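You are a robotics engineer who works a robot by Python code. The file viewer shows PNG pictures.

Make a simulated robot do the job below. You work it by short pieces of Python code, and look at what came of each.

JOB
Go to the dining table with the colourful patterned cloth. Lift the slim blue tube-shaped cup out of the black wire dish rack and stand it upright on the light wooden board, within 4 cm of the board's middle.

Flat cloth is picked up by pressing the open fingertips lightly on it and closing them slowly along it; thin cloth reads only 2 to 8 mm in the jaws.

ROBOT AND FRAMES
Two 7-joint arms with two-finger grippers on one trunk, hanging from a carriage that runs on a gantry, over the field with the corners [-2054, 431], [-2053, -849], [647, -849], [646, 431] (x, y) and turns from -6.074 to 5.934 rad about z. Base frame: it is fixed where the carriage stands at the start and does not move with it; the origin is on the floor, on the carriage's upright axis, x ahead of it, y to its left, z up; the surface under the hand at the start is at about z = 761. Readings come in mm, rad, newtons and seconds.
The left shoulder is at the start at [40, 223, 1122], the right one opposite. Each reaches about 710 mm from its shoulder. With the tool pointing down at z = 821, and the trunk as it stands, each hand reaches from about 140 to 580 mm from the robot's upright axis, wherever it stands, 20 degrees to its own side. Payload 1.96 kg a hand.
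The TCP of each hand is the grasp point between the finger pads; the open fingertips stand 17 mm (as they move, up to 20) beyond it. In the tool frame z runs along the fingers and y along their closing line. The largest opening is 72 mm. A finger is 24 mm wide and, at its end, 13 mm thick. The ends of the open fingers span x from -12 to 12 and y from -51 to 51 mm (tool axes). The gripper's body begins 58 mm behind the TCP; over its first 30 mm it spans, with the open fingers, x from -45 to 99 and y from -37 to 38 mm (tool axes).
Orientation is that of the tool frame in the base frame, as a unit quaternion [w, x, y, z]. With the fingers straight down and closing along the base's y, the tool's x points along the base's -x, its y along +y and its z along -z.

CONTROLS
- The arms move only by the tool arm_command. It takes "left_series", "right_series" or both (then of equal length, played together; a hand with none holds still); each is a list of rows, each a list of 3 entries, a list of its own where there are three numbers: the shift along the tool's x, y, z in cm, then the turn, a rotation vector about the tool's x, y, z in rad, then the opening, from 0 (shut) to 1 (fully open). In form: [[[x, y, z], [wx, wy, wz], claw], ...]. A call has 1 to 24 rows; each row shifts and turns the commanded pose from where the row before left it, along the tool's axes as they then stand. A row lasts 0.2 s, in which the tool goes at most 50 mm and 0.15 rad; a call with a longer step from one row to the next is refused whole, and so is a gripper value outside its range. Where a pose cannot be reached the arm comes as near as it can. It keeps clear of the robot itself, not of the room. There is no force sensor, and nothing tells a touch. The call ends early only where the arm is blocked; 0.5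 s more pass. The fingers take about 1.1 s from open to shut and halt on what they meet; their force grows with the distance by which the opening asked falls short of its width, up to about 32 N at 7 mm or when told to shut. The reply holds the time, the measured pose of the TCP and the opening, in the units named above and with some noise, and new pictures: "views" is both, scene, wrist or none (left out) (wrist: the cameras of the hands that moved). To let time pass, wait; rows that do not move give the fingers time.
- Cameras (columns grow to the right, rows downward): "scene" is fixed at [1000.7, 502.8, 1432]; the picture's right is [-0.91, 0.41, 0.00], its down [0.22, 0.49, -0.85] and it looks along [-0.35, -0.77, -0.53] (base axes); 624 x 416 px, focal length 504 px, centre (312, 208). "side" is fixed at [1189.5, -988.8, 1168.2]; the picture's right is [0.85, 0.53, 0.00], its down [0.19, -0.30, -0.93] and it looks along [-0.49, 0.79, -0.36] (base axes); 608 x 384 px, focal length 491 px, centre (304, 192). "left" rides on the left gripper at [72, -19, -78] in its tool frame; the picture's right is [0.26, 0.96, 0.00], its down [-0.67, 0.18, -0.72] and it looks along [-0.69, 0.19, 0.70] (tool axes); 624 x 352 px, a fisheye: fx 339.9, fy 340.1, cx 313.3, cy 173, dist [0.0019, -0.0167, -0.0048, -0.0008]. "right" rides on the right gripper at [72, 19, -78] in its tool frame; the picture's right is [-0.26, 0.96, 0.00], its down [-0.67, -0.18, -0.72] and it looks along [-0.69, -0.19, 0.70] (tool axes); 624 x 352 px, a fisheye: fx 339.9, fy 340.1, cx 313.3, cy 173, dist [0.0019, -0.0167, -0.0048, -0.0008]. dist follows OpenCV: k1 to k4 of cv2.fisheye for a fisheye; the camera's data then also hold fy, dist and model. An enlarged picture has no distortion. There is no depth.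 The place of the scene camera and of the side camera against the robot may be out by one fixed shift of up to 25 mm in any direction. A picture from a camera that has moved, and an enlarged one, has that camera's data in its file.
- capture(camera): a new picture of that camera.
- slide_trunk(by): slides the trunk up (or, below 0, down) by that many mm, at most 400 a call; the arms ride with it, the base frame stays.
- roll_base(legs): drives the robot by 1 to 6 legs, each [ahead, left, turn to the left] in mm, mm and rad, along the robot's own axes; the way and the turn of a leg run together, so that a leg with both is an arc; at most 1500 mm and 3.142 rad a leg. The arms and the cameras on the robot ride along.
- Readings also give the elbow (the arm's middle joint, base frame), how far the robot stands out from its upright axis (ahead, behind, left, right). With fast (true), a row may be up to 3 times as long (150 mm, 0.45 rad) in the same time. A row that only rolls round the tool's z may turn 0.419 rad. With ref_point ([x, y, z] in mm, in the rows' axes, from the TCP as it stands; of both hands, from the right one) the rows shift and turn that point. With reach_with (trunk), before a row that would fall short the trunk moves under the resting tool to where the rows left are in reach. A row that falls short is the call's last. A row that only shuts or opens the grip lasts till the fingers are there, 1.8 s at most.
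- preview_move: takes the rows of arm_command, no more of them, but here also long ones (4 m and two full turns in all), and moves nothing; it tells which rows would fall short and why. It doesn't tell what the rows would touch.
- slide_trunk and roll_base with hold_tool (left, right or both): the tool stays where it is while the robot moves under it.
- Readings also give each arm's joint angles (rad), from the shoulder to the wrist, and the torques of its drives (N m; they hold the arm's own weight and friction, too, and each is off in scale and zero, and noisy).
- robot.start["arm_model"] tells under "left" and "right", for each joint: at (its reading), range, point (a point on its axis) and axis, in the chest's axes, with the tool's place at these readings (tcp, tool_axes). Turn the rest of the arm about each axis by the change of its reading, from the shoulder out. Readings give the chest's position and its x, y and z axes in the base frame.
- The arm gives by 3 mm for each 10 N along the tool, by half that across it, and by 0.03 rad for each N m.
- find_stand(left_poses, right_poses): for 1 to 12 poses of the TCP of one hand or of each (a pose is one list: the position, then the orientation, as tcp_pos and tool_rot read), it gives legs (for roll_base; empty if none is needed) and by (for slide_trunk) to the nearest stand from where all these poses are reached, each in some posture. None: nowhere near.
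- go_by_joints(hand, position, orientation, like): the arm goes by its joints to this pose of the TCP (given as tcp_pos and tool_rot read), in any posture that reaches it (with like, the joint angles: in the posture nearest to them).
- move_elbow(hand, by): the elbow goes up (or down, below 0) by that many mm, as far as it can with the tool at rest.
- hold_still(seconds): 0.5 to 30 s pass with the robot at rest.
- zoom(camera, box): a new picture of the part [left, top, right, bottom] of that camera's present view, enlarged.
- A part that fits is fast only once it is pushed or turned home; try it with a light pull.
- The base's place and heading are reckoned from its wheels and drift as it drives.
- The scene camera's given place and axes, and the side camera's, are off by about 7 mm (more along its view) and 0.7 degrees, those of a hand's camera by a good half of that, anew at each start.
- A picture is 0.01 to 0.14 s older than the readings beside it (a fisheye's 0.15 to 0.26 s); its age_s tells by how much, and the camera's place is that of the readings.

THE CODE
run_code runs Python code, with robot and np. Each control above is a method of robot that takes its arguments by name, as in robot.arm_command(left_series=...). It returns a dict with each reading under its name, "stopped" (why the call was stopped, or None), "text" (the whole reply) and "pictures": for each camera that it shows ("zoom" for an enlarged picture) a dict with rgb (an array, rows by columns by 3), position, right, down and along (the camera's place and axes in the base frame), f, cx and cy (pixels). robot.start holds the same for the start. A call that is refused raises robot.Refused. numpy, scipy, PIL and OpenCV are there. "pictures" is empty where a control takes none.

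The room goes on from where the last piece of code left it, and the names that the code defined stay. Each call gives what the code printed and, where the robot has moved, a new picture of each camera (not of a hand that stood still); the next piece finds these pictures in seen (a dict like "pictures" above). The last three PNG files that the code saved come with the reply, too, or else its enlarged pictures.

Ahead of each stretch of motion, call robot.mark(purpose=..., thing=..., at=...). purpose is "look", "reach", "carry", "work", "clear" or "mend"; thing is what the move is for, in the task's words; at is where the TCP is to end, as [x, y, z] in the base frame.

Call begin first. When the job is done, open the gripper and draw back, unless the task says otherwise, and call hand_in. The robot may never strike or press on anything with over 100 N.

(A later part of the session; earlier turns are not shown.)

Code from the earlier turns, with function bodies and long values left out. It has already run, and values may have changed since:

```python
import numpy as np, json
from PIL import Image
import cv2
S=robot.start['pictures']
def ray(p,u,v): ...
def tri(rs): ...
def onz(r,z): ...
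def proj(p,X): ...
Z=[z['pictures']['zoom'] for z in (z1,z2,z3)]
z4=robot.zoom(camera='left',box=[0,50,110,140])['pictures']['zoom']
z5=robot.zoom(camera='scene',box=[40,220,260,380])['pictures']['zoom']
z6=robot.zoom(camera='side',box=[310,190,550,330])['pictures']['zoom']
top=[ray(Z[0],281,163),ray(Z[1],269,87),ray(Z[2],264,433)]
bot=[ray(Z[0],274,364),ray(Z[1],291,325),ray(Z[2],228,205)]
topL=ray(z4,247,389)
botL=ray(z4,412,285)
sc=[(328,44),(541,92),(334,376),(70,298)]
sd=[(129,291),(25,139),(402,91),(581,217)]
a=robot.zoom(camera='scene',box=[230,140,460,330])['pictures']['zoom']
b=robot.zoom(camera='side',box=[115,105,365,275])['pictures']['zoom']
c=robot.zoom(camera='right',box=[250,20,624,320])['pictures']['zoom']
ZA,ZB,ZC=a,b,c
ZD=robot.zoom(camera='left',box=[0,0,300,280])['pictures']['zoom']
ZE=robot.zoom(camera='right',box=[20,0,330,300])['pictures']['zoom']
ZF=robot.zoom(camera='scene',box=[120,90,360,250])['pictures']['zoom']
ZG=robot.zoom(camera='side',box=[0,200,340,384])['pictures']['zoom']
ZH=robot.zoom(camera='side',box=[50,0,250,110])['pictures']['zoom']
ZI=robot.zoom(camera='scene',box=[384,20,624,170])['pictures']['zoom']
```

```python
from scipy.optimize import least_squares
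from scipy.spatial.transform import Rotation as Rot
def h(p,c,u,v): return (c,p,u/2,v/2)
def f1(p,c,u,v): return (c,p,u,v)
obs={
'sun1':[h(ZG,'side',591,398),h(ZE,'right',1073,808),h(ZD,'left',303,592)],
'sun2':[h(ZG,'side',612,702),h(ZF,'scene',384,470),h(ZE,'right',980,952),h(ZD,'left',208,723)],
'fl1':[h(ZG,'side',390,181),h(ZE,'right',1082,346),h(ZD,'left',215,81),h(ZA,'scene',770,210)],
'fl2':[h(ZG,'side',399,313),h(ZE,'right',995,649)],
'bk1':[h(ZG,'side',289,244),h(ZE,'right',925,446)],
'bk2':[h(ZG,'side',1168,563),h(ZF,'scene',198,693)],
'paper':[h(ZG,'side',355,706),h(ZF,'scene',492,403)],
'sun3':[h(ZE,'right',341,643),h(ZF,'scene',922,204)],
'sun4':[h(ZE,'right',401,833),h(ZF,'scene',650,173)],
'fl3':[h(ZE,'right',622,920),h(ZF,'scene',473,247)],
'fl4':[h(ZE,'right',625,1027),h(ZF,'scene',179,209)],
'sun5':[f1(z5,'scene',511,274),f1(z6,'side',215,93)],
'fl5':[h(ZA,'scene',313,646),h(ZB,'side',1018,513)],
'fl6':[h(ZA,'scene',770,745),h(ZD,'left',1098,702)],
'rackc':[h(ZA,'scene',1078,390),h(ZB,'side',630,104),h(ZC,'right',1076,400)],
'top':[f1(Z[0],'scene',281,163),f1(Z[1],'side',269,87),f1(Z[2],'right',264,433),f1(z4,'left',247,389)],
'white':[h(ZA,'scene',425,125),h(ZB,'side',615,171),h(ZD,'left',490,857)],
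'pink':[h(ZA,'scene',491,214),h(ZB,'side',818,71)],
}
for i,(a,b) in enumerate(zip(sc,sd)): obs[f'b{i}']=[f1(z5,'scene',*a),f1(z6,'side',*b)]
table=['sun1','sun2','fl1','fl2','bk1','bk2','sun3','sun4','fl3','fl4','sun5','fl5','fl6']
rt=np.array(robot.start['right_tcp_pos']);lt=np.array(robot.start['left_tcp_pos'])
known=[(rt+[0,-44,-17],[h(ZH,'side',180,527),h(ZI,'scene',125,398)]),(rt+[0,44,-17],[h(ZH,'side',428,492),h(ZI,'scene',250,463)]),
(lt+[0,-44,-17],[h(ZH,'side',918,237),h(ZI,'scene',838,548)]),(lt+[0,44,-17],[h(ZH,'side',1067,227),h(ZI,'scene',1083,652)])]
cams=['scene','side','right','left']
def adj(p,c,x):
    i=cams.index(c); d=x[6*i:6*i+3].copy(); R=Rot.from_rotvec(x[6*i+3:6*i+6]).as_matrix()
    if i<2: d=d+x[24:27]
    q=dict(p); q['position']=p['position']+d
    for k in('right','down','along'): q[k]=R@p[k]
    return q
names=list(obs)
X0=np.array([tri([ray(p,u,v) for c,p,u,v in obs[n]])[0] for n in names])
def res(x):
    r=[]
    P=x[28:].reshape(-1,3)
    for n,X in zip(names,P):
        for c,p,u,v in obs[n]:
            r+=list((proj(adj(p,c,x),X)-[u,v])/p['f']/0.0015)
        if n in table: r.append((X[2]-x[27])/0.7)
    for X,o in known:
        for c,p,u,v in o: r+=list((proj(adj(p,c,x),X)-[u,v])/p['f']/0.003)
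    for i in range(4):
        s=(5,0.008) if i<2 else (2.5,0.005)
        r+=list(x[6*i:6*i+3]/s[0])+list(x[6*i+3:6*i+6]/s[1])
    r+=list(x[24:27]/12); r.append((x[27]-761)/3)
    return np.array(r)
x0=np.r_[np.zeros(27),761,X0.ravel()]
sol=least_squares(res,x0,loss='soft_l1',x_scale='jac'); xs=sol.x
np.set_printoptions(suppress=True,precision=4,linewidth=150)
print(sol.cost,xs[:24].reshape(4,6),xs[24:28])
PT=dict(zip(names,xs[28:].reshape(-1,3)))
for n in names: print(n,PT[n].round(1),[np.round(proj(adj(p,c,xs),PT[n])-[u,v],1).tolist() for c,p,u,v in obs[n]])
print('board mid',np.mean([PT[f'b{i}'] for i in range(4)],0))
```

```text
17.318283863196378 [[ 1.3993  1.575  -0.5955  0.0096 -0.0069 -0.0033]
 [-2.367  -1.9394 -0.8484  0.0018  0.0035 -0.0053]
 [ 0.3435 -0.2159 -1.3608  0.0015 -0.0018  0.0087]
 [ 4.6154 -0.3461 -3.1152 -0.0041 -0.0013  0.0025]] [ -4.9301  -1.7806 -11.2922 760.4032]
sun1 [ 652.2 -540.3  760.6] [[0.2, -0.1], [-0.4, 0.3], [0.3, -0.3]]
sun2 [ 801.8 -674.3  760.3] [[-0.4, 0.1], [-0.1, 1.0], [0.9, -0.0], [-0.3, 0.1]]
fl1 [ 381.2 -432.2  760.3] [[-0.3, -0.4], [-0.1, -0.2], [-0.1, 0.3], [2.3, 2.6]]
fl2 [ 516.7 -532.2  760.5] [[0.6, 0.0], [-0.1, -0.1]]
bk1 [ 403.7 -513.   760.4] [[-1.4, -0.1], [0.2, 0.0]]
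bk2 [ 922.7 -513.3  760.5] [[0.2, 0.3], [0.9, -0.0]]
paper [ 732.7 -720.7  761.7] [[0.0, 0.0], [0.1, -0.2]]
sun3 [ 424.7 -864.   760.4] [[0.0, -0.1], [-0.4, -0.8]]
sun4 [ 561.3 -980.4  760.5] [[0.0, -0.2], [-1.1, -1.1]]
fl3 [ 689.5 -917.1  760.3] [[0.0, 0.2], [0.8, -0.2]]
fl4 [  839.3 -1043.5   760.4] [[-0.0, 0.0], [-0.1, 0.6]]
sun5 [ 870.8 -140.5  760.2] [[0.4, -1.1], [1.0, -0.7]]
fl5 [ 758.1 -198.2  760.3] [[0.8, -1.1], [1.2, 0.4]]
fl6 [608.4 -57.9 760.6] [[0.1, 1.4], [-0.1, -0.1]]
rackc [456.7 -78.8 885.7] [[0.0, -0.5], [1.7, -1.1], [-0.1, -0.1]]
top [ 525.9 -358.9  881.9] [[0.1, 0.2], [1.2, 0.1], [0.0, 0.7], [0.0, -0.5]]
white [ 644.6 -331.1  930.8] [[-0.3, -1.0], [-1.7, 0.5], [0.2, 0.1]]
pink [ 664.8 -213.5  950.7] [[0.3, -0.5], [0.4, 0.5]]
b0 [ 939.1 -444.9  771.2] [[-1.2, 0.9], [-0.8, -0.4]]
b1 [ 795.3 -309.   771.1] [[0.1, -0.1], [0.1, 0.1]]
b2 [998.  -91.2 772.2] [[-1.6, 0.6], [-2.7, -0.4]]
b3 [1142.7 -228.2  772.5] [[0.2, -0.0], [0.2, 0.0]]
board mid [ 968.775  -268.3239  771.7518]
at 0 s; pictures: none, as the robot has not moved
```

```python
def R_(p,c,u,v,k=1): return ray(adj(p,c,xs),u/k,v/k)
zr=885.7
print('rim near',[onz(R_(ZC,'right',*q,2),zr) for q in [(110,592),(300,552),(600,490),(900,437)]])
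print('rim end',[onz(R_(ZC,'right',*q,2),zr) for q in [(82,630),(120,730),(180,855)]])
print('rim near L',[onz(R_(ZD,'left',*q,2),zr) for q in [(70,398),(400,470),(800,560)]])
print('bowl',tri([R_(ZA,'scene',756,350,2),R_(ZC,'right',610,565,2)]))
for zz in (830,840,850): print(zz,[onz(R_(ZA,'scene',*q,2),zz) for q in [(615,345),(897,352),(760,272),(760,430)]], onz(R_(ZD,'left',650,595,2),zz),onz(R_(ZB,'side',468,250,2),zz))
print('white rim',[onz(R_(ZA,'scene',*q,2),930.8) for q in [(314,125),(537,125)]])
print('bottom',tri([R_(Z[0],'scene',274,364),R_(Z[1],'side',291,325),R_(Z[2],'right',228,205),R_(z4,'left',412,285)]))
print('top width',[onz(R_(Z[2],'right',*q),881.9) for q in [(222,436),(307,430),(264,405),(264,461)]])
# trunk bottom edge (side view), intersect with plane x=const
for q in [(365,440),(848,380)]:
    o,d=R_(ZH,'side',*q,2)
    print('trunk',[(o+d*(xx-o[0])/d[0]).round(0) for xx in (60,80,100)])
# chair posts
o,d=R_(S['scene'],'scene',497,36); print([(o+d*t).round(0) for t in (1000,1100,1200,1300,1400)])
o,d=R_(S['scene'],'scene',432,322); print('chair foot',onz((o,d),0))
o,d=R_(S['scene'],'scene',401,8); print([(o+d*t).round(0) for t in (1400,1500,1600,1700)])
q=[0,0,1,0]
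print(robot.find_stand(right_poses=[[526,-359,860]+q,[526,-359,1080]+q,[969,-268,856]+q,[969,-268,950]+q])['text'])
print(robot.find_stand(right_poses=[[526,-359,860]+q,[526,-359,1080]+q])['text'])
print(robot.preview_move(right_series=[[[-19.05,1.4,10],[0,0,0],0.7],[[0,0,7.3],[0,0,0],0.7],[[0,0,-22],[0,0,0],0.7]])['text'])
# overlay of a vertical tube
def overlay(p,c,topc,zb,r=12,k=2):
    im=cv2.resize(p['rgb'],None,fx=k,fy=k,interpolation=cv2.INTER_CUBIC).copy(); pa=adj(p,c,xs)
    for zz in (topc[2],zb):
        for t in np.linspace(0,2*np.pi,40):
            u=proj(pa,[topc[0]+r*np.cos(t),topc[1]+r*np.sin(t),zz])*k
            cv2.circle(im,(int(round(u[0])),int(round(u[1]))),1,(255,255,0),-1)
    return im
for i,(p,c) in enumerate([(Z[0],'scene'),(Z[1],'side'),(Z[2],'right')]): Image.fromarray(overlay(p,c,PT['top'],778,11.5)).save(f'z{i}.png')
```

```text
rim near [array([ 456.9, -417.5,  885.7]), array([ 455.8, -337.7,  885.7]), array([ 454.6, -226.8,  885.7]), array([ 457.7, -129.4,  885.7])]
rim end [array([ 475.6, -436.1,  885.7]), array([ 550.7, -440.3,  885.7]), array([ 691.2, -439.9,  885.7])]
rim near L [array([ 456.6, -417.5,  885.7]), array([ 455.6, -316.6,  885.7]), array([ 455.5, -175.2,  885.7])]
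bowl (array([ 534.4, -197.7,  851.8]), [4.7, 4.7])
830 [array([ 577.6, -261.4,  830. ]), array([ 459.1, -200.1,  830. ]), array([ 481.6, -288.7,  830. ]), array([ 550. , -173.5,  830. ])] [ 538.3 -282.1  830. ] [ 437.2 -192.6  830. ]
840 [array([ 584.8, -248.4,  840. ]), array([ 468.2, -188.2,  840. ]), array([ 490.3, -275.3,  840. ]), array([ 557.5, -162.1,  840. ])] [ 529.8 -274.6  840. ] [ 460.1 -217.1  840. ]
850 [array([ 591.9, -235.5,  850. ]), array([ 477.4, -176.3,  850. ]), array([ 499. , -261.9,  850. ]), array([ 565.1, -150.6,  850. ])] [ 521.3 -267.2  850. ] [ 482.9 -241.7  850. ]
white rim [array([ 691.9, -351. ,  930.8]), array([ 597.9, -307.4,  930.8])]
bottom (array([ 525.6, -358. ,  779.9]), [0.6, 1.0, 0.5, 1.4])
top width [array([ 523.8, -370.3,  881.9]), array([ 527.4, -347.2,  881.9]), array([ 514.2, -357.4,  881.9]), array([ 537.5, -360.5,  881.9])]
trunk [array([  60., -137.,  997.]), array([  80., -152., 1000.]), array([ 100., -167., 1003.])]
trunk [array([ 60., 157., 996.]), array([ 80., 137., 999.]), array([ 100.,  116., 1002.])]
[array([ 318., -194., 1190.]), array([ 250., -263., 1167.]), array([ 182., -333., 1143.]), array([ 114., -403., 1120.]), array([  46., -472., 1097.])]
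chair foot [   4.3 -566.1    0. ]
[array([ 227., -635., 1149.]), array([ 172., -716., 1130.]), array([ 117., -797., 1111.]), array([  62., -879., 1091.])]
legs: [[646.3, 150.0, 0.0]]
by: 0.0
legs: [[150.0, 0.0, 0.0]]
by: 0.0
every row is in reach
at 0 s; pictures: scene, side, z0.png, z1.png, z2.png
```

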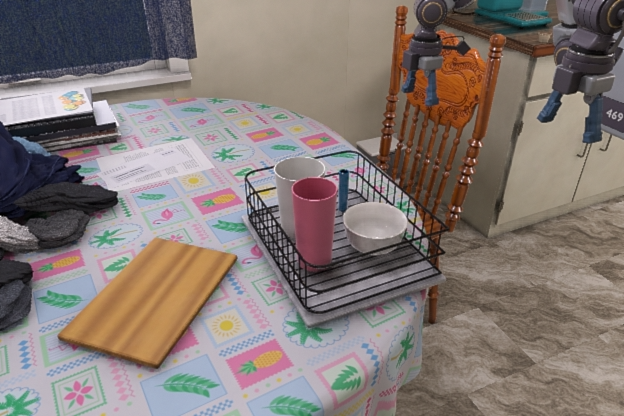

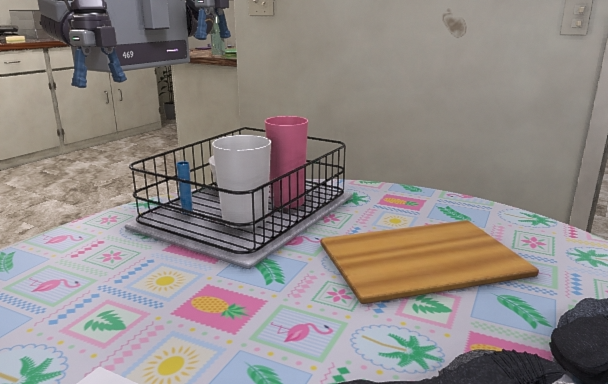

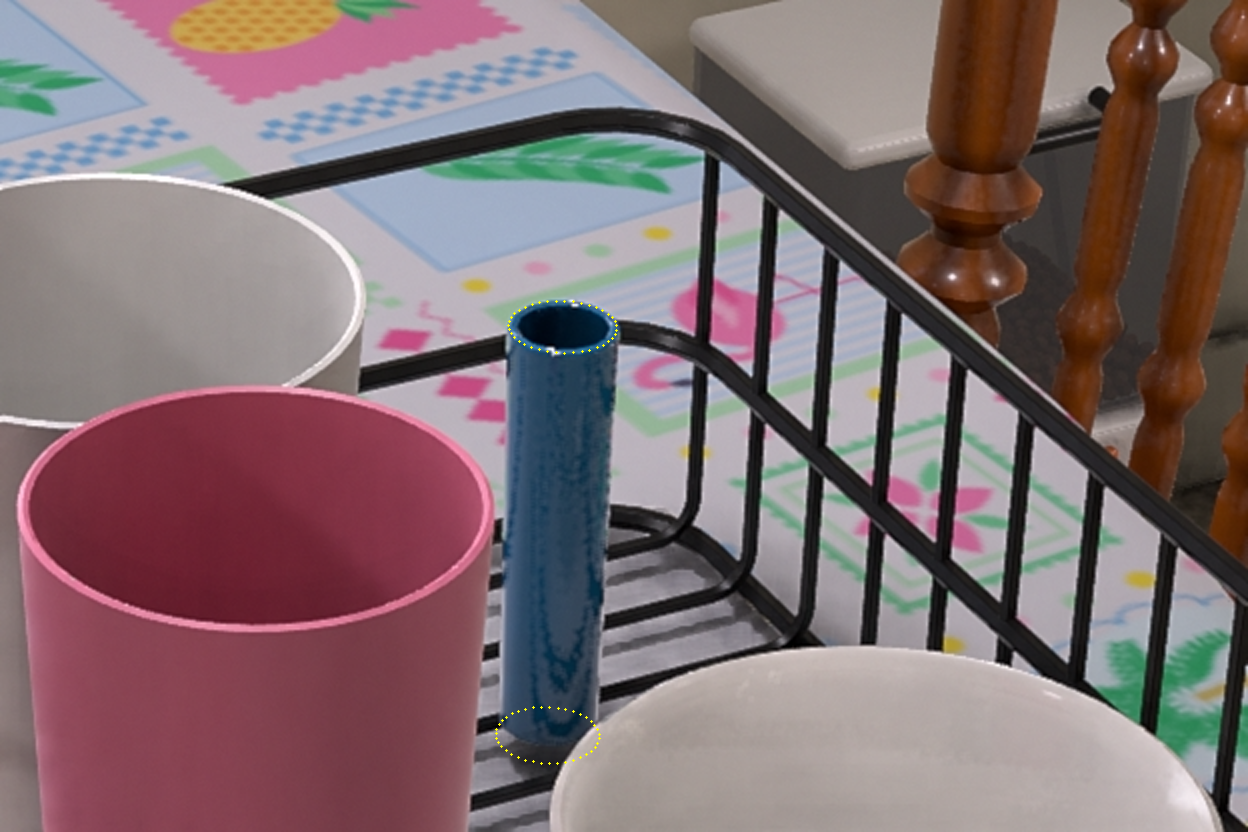

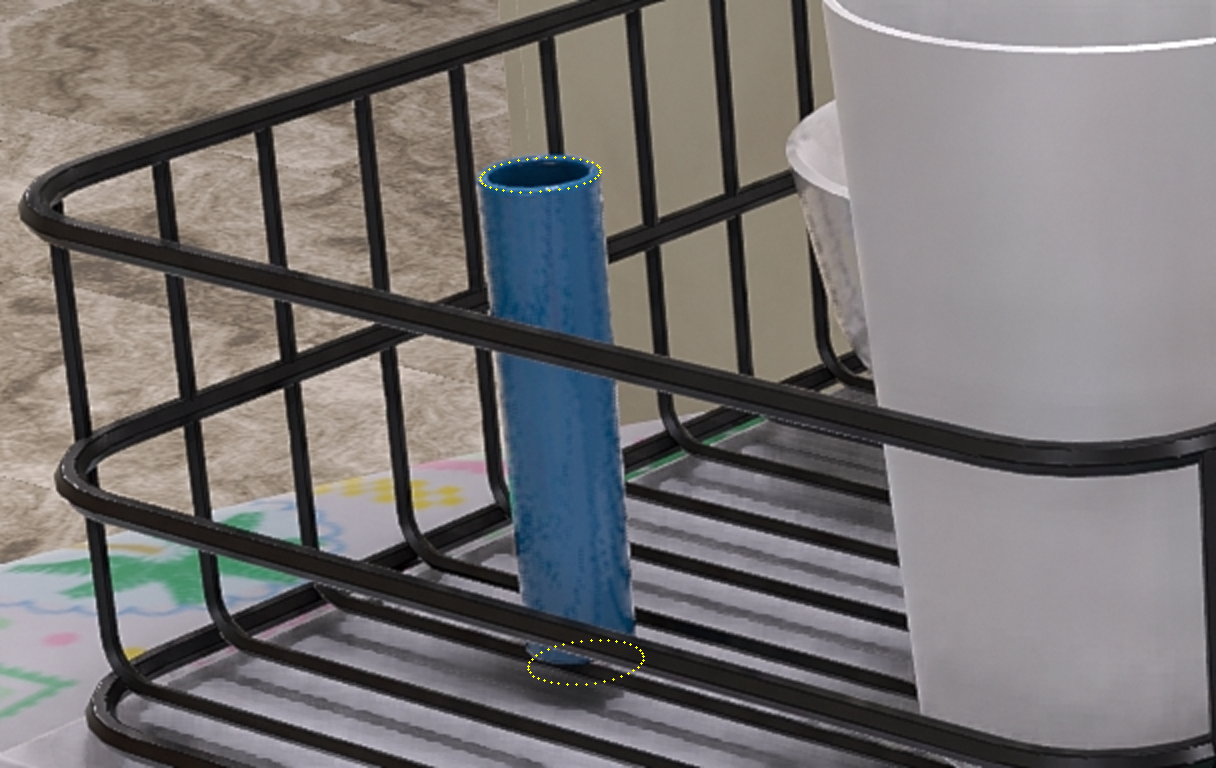

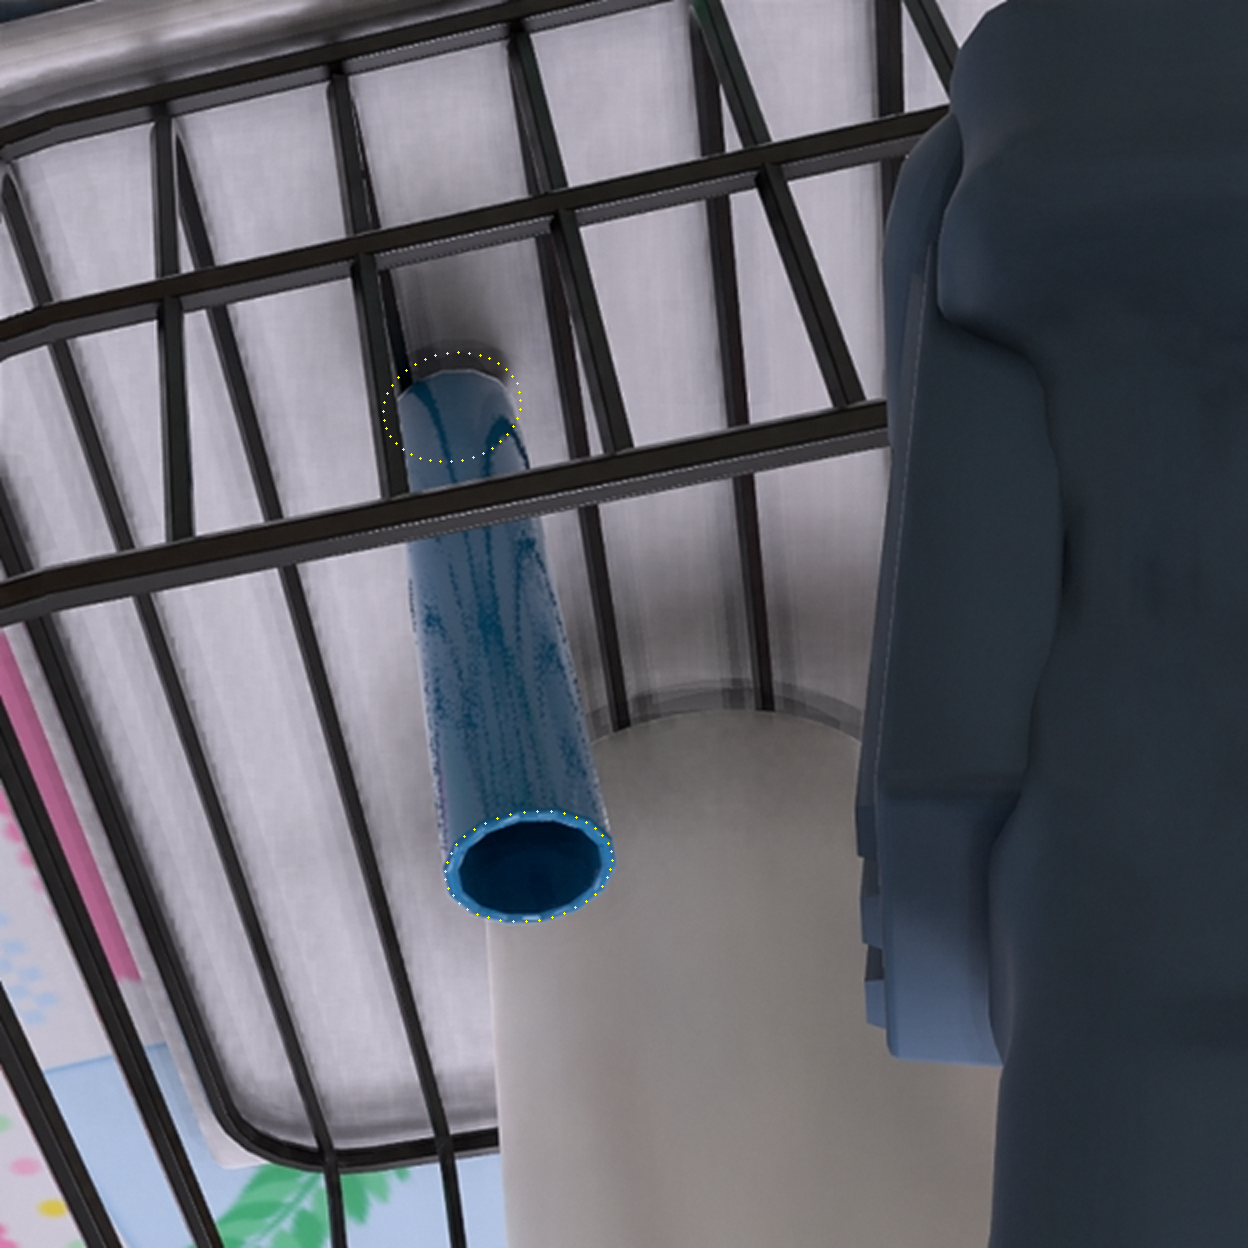

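```python
def Rq(q): return Rot.from_quat([q[1],q[2],q[3],q[0]]).as_matrix()
RD=Rq([0,0,1,0])
def bez(P,n,ease=True):
    P=np.array(P,float); tt=np.linspace(0,1,400)
    C=np.repeat(P[None],len(tt),0)
    while C.shape[1]>1: C=C[:,:-1]*(1-tt)[:,None,None]+C[:,1:]*tt[:,None,None]
    C=C[:,0]; s=np.r_[0,np.cumsum(np.linalg.norm(np.diff(C,axis=0),axis=1))]
    u=np.linspace(0,1,n+1)
    if ease: u=0.75*(3*u**2-2*u**3)+0.25*u
    return np.array([np.interp(u*s[-1],s,C[:,k]) for k in range(3)]).T
def rows_from(path,claws,R=RD):
    d=np.diff(path,axis=0); claws=np.broadcast_to(claws,(len(d),))
    return [[(R.T@x/10).round(4).tolist(),[0,0,0],float(c)] for x,c in zip(d,claws)]
def show(r):
    for k in ('stopped','time','right_tcp_pos','right_tool_rot','right_gripper_width','right_joint angles','right_joint torques','right_elbow','robot x, y, heading','chest position','left_tcp_pos'): print(k,r.get(k))
p0=np.array([335.4,-372.4,1033.2]); p1=np.array([526,-359,925.])
path=bez([p0,[470,-362,1020],[526,-359,985],p1],9)
rows=rows_from(path,np.linspace(1,0.75,10)[1:])
print(path.round(0)); print(robot.preview_move(right_series=rows+rows_from(np.array([p1,p1-[0,0,68]]),0.75))['text'])
robot.mark(purpose='reach',thing='slim blue tube-shaped cup',at=p1.tolist())
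r=robot.arm_command(right_series=rows,views='both'); show(r)
```

```text
[[ 335. -372. 1033.]
 [ 348. -371. 1032.]
 [ 371. -370. 1029.]
 [ 401. -367. 1024.]
 [ 435. -365. 1015.]
 [ 470. -363. 1003.]
 [ 499. -361.  984.]
 [ 518. -359.  960.]
 [ 525. -359.  938.]
 [ 526. -359.  925.]]
every row is in reach
stopped None
time 2.7
right_tcp_pos [525.9, -358.2, 924.6]
right_tool_rot [-0.001, 0.001, 1.0, 0.001]
right_gripper_width 54.3
right_joint angles [1.995, 0.253, -0.098, 0.89, 0.028, -1.091, -0.295]
right_joint torques [15.92, -1.38, 0.79, -6.82, -0.01, -0.01, -0.09]
right_elbow [279.9, -290.8, 1199.7]
robot x, y, heading [0.0, -2.2, 0.003]
chest position [-0.0, 1.0, 1122.2]
left_tcp_pos [312.2, -7.6, 1100.2]
at 3 s; pictures: scene, right, side
```

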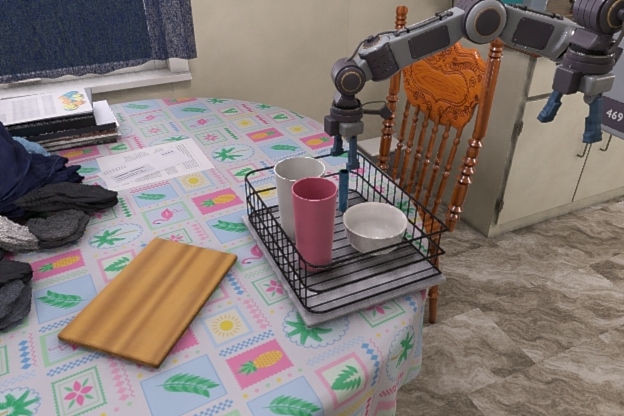

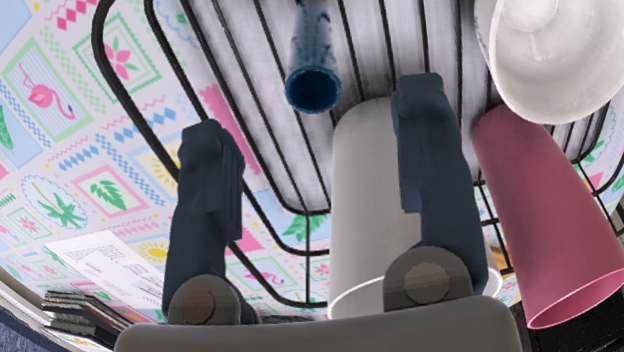

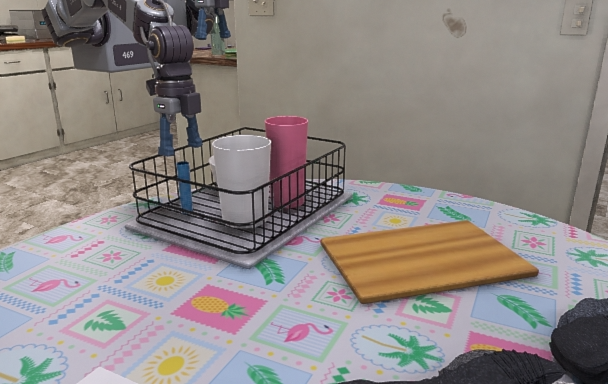

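```python
W1=robot.zoom(camera='right',box=[180,10,450,220])['pictures']['zoom']
W2=robot.zoom(camera='side',box=[120,90,260,220])['pictures']['zoom']
W3=robot.zoom(camera='scene',box=[280,110,410,220])['pictures']['zoom']
tcp=np.array(r['right_tcp_pos'])
def draw(p,c,pts,k=1):
    im=cv2.resize(p['rgb'],None,fx=k,fy=k,interpolation=cv2.INTER_CUBIC).copy(); pa=adj(p,c,xs)
    for X,col in pts:
        u=proj(pa,X)*k; cv2.circle(im,(int(round(u[0])),int(round(u[1]))),2,col,-1)
    return im
def ring(c,r=11.5,col=(255,255,0)): return [(np.array(c)+[r*np.cos(t),r*np.sin(t),0],col) for t in np.linspace(0,2*np.pi,24)]
pts=ring(PT['top'])+[(tcp+[sx*12,sy*27,-17],(255,0,0)) for sx in(-1,1) for sy in (-1,1)]+[(tcp,(0,255,0))]
for i,(p,c) in enumerate([(W1,'right'),(W2,'side'),(W3,'scene')]): Image.fromarray(draw(p,c,pts,2)).save(f'z{i}.png')
```

```text
at 3 s; pictures: z0.png, z1.png, z2.png
```

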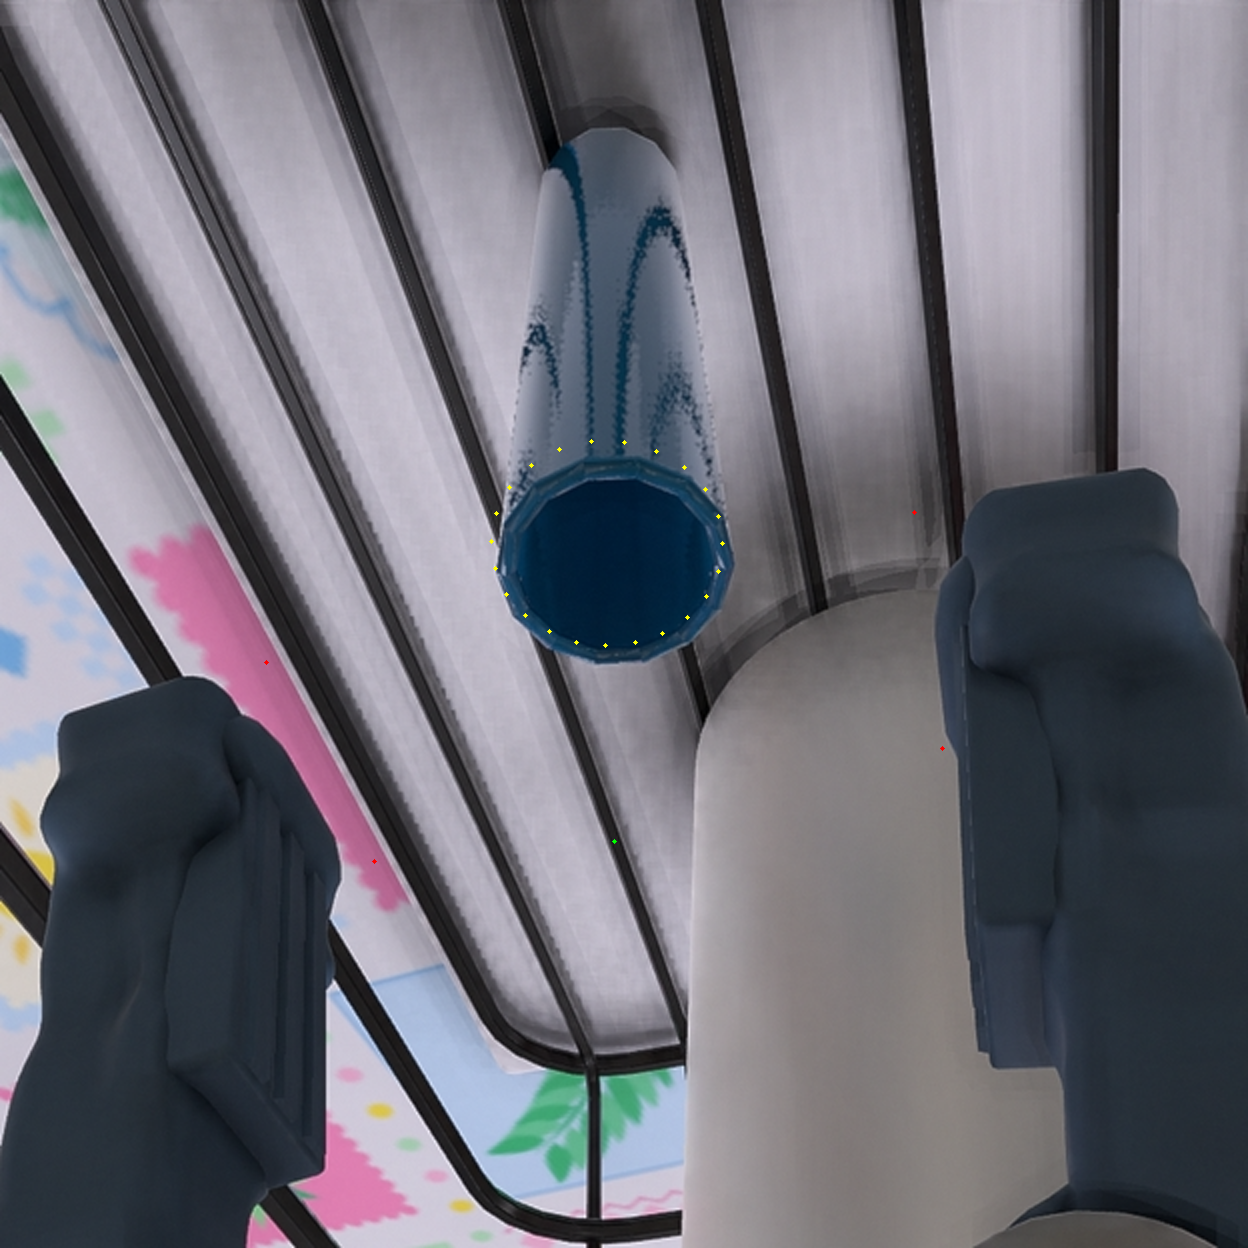

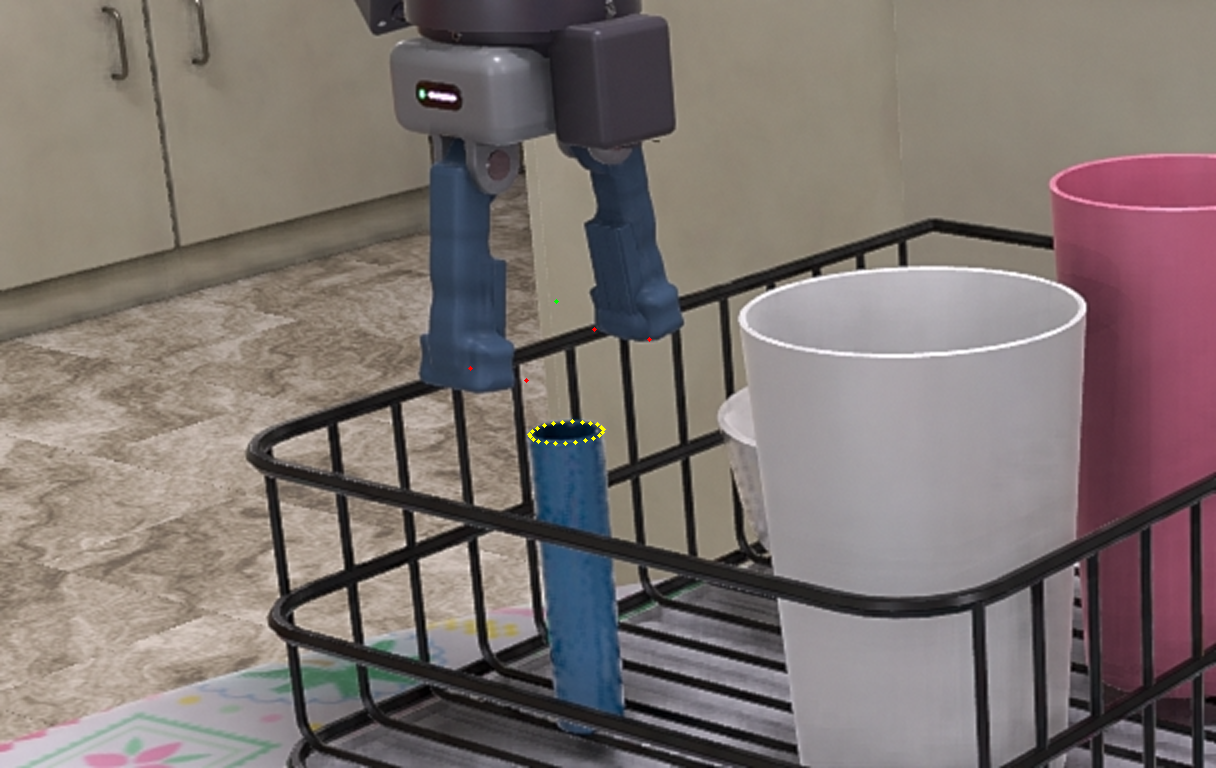

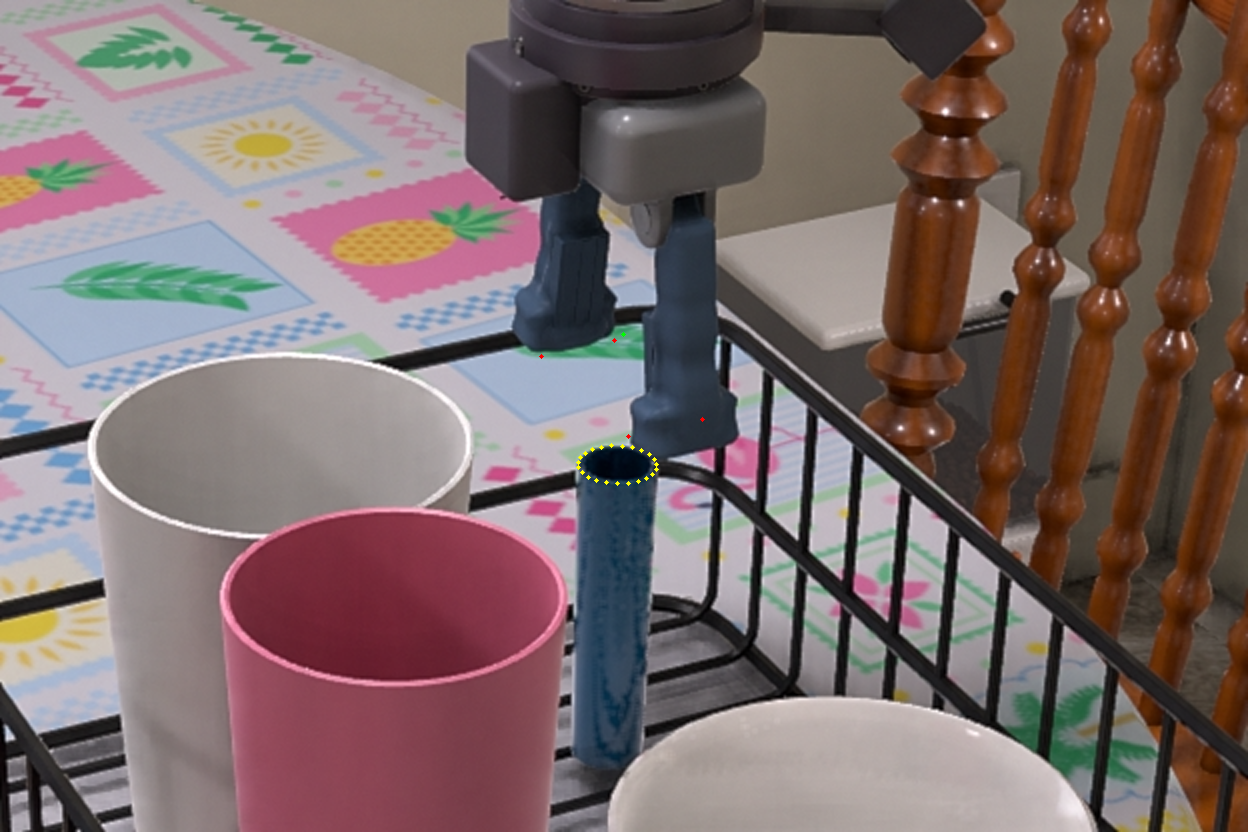

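```python
pg=np.array([528,-358.5,856.])
pc=np.array([526,-358.6,925.])
path=bez([pc,[528,-358.5,905],pg],6)
rows=rows_from(path,[0.72,0.68,0.64,0.6,0.6,0.6])+[[[0,0,0],[0,0,0],0.45],[[0,0,0],[0,0,0],0.22]]
robot.mark(purpose='reach',thing='slim blue tube-shaped cup',at=pg.tolist())
r=robot.arm_command(right_series=rows,views='both'); show(r)
W1=robot.zoom(camera='right',box=[180,60,450,320])['pictures']['zoom']
W2=robot.zoom(camera='side',box=[130,120,250,225])['pictures']['zoom']
W3=robot.zoom(camera='scene',box=[290,130,400,220])['pictures']['zoom']
pts=ring(PT['top'])+ring([525.9,-358.9,782])
for i,(p,c) in enumerate([(W1,'right'),(W2,'side'),(W3,'scene')]): Image.fromarray(draw(p,c,pts,2)).save(f'z{i}.png')
```

```text
stopped None
time 5.6
right_tcp_pos [528.2, -358.5, 856.1]
right_tool_rot [0.002, 0.001, 1.0, 0.0]
right_gripper_width 23.1
right_joint angles [1.799, 0.265, -0.056, 0.785, 0.012, -1.002, -0.279]
right_joint torques [16.58, -0.96, 0.56, -6.4, 0.05, 0.11, -0.1]
right_elbow [291.7, -291.6, 1153.3]
robot x, y, heading [0.0, -2.2, 0.003]
chest position [-0.0, 1.0, 1122.2]
left_tcp_pos [312.1, -7.6, 1100.2]
at 6 s; pictures: scene, right, side, z0.png, z1.png, z2.png
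```

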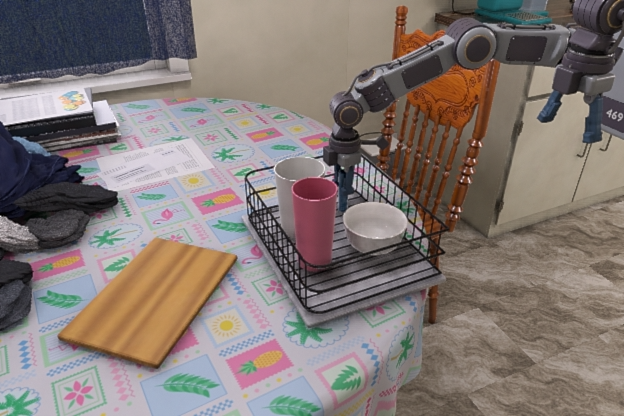

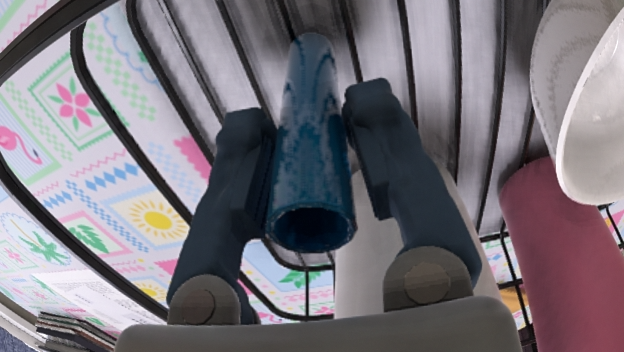

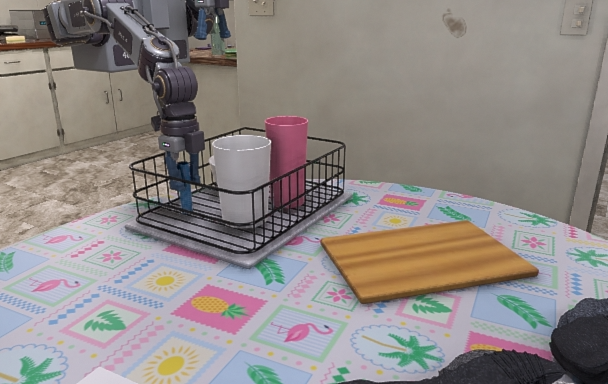

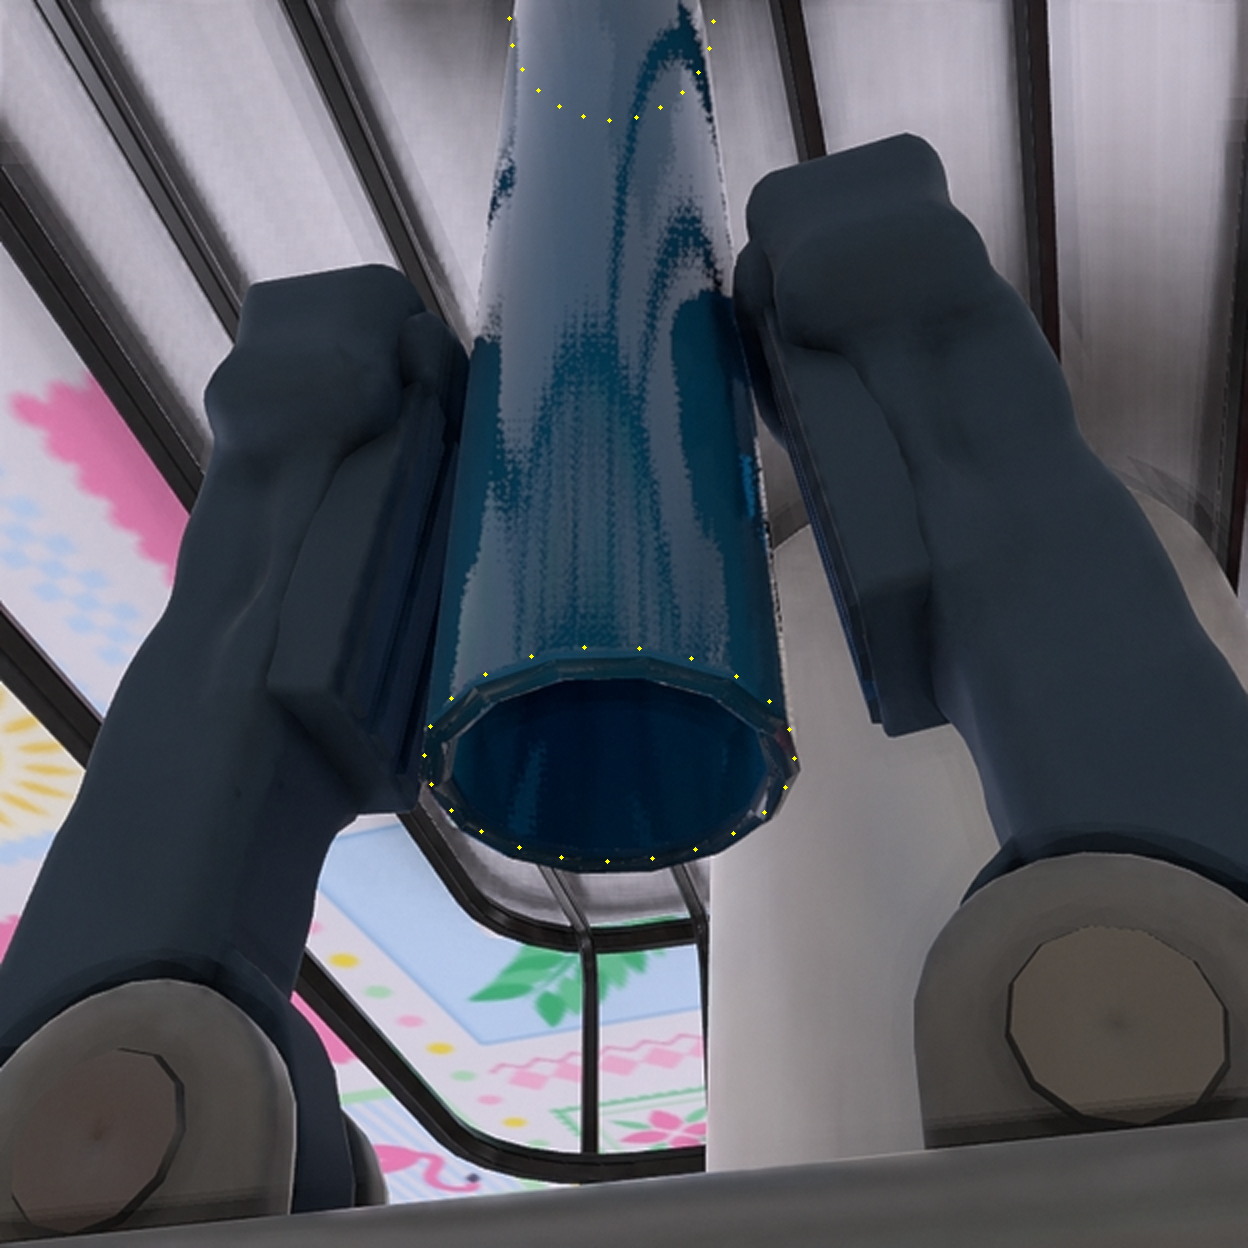

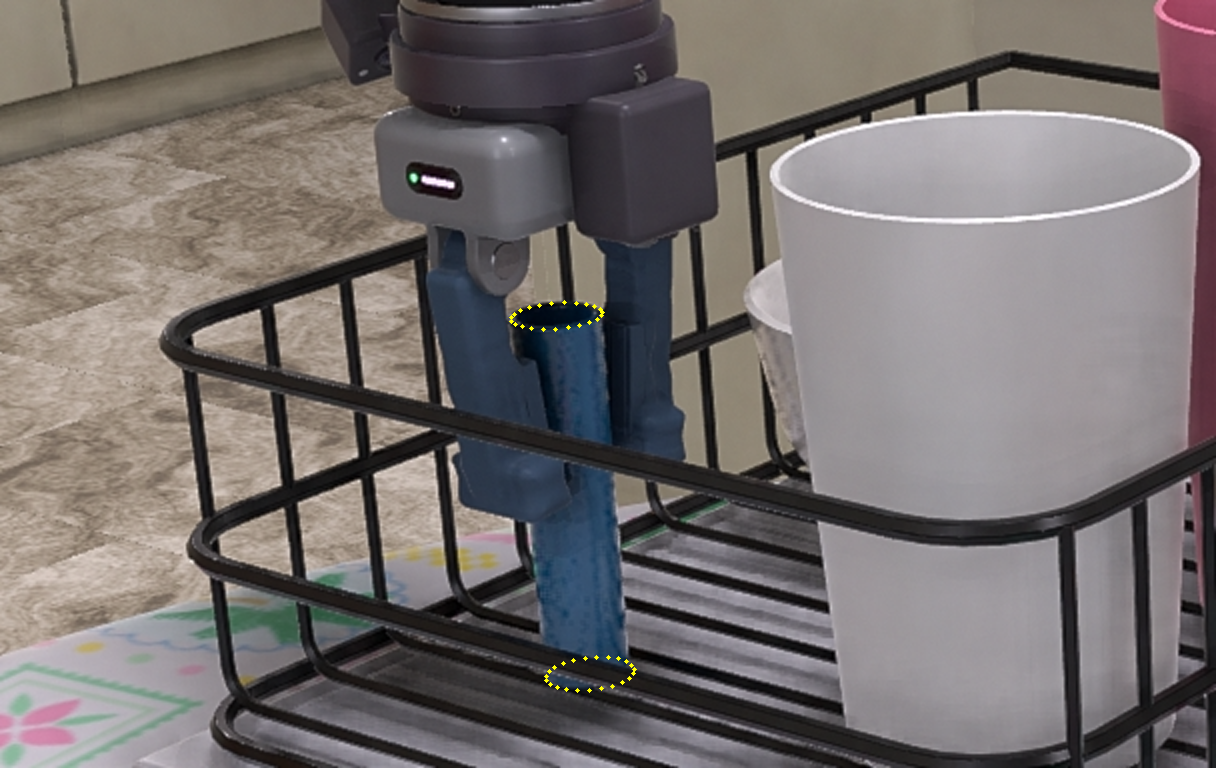

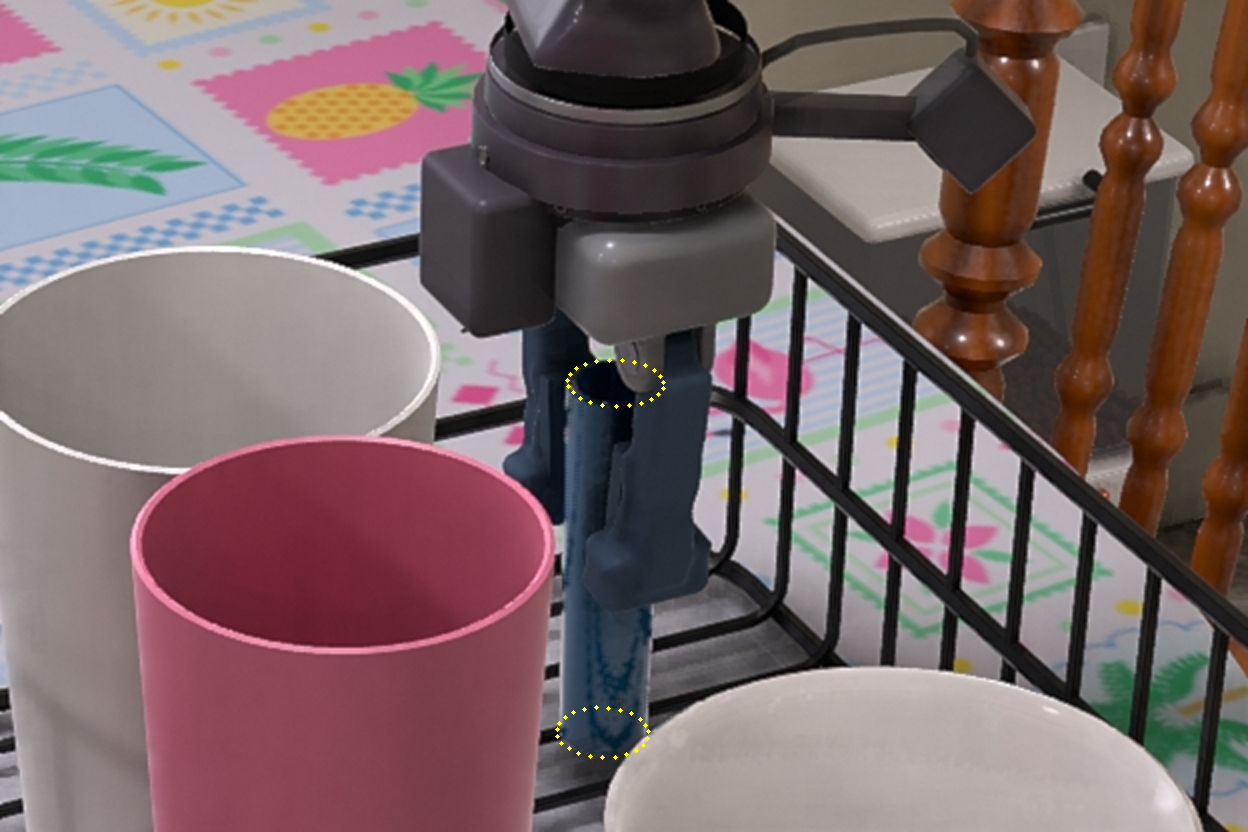

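```python
ph=np.array([528,-358.5,1052.])
rows=rows_from(bez([pg,ph],9),0.22)
robot.mark(purpose='carry',thing='slim blue tube-shaped cup',at=ph.tolist())
r=robot.arm_command(right_series=rows,views='both'); show(r)
tcp=np.array(r['right_tcp_pos']); dl=tcp-pg
def boxaround(cam,X,w,hh):
    u=proj(adj(S[cam],cam,xs),X); return [int(u[0]-w/2),int(max(0,u[1]-hh/2)),int(u[0]+w/2),int(max(0,u[1]-hh/2)+hh)]
W1=robot.zoom(camera='right',box=[180,10,450,280])['pictures']['zoom']
W2=robot.zoom(camera='side',box=boxaround('side',tcp-[0,0,25],125,80))['pictures']['zoom']
W3=robot.zoom(camera='scene',box=boxaround('scene',tcp-[0,0,25],120,80))['pictures']['zoom']
pts=ring(PT['top']+dl)+ring(np.array([525.9,-358.9,782])+dl,11)
for i,(p,c) in enumerate([(W1,'right'),(W2,'side'),(W3,'scene')]): Image.fromarray(draw(p,c,pts,2)).save(f'z{i}.png')
```

```text
stopped None
time 7.9
right_tcp_pos [527.2, -359.6, 1052.0]
right_tool_rot [0.002, 0.001, 1.0, 0.0]
right_gripper_width 23.1
right_joint angles [2.18, 0.223, -0.148, 0.761, 0.03, -1.398, -0.295]
right_joint torques [15.68, -2.39, 0.62, -7.59, 0.02, 0.0, -0.12]
right_elbow [263.7, -281.7, 1243.9]
robot x, y, heading [0.0, -2.2, 0.003]
chest position [-0.0, 1.0, 1122.2]
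left_tcp_pos [312.1, -7.6, 1100.2]
at 8 s; pictures: scene, right, side, z0.png, z1.png, z2.png
```

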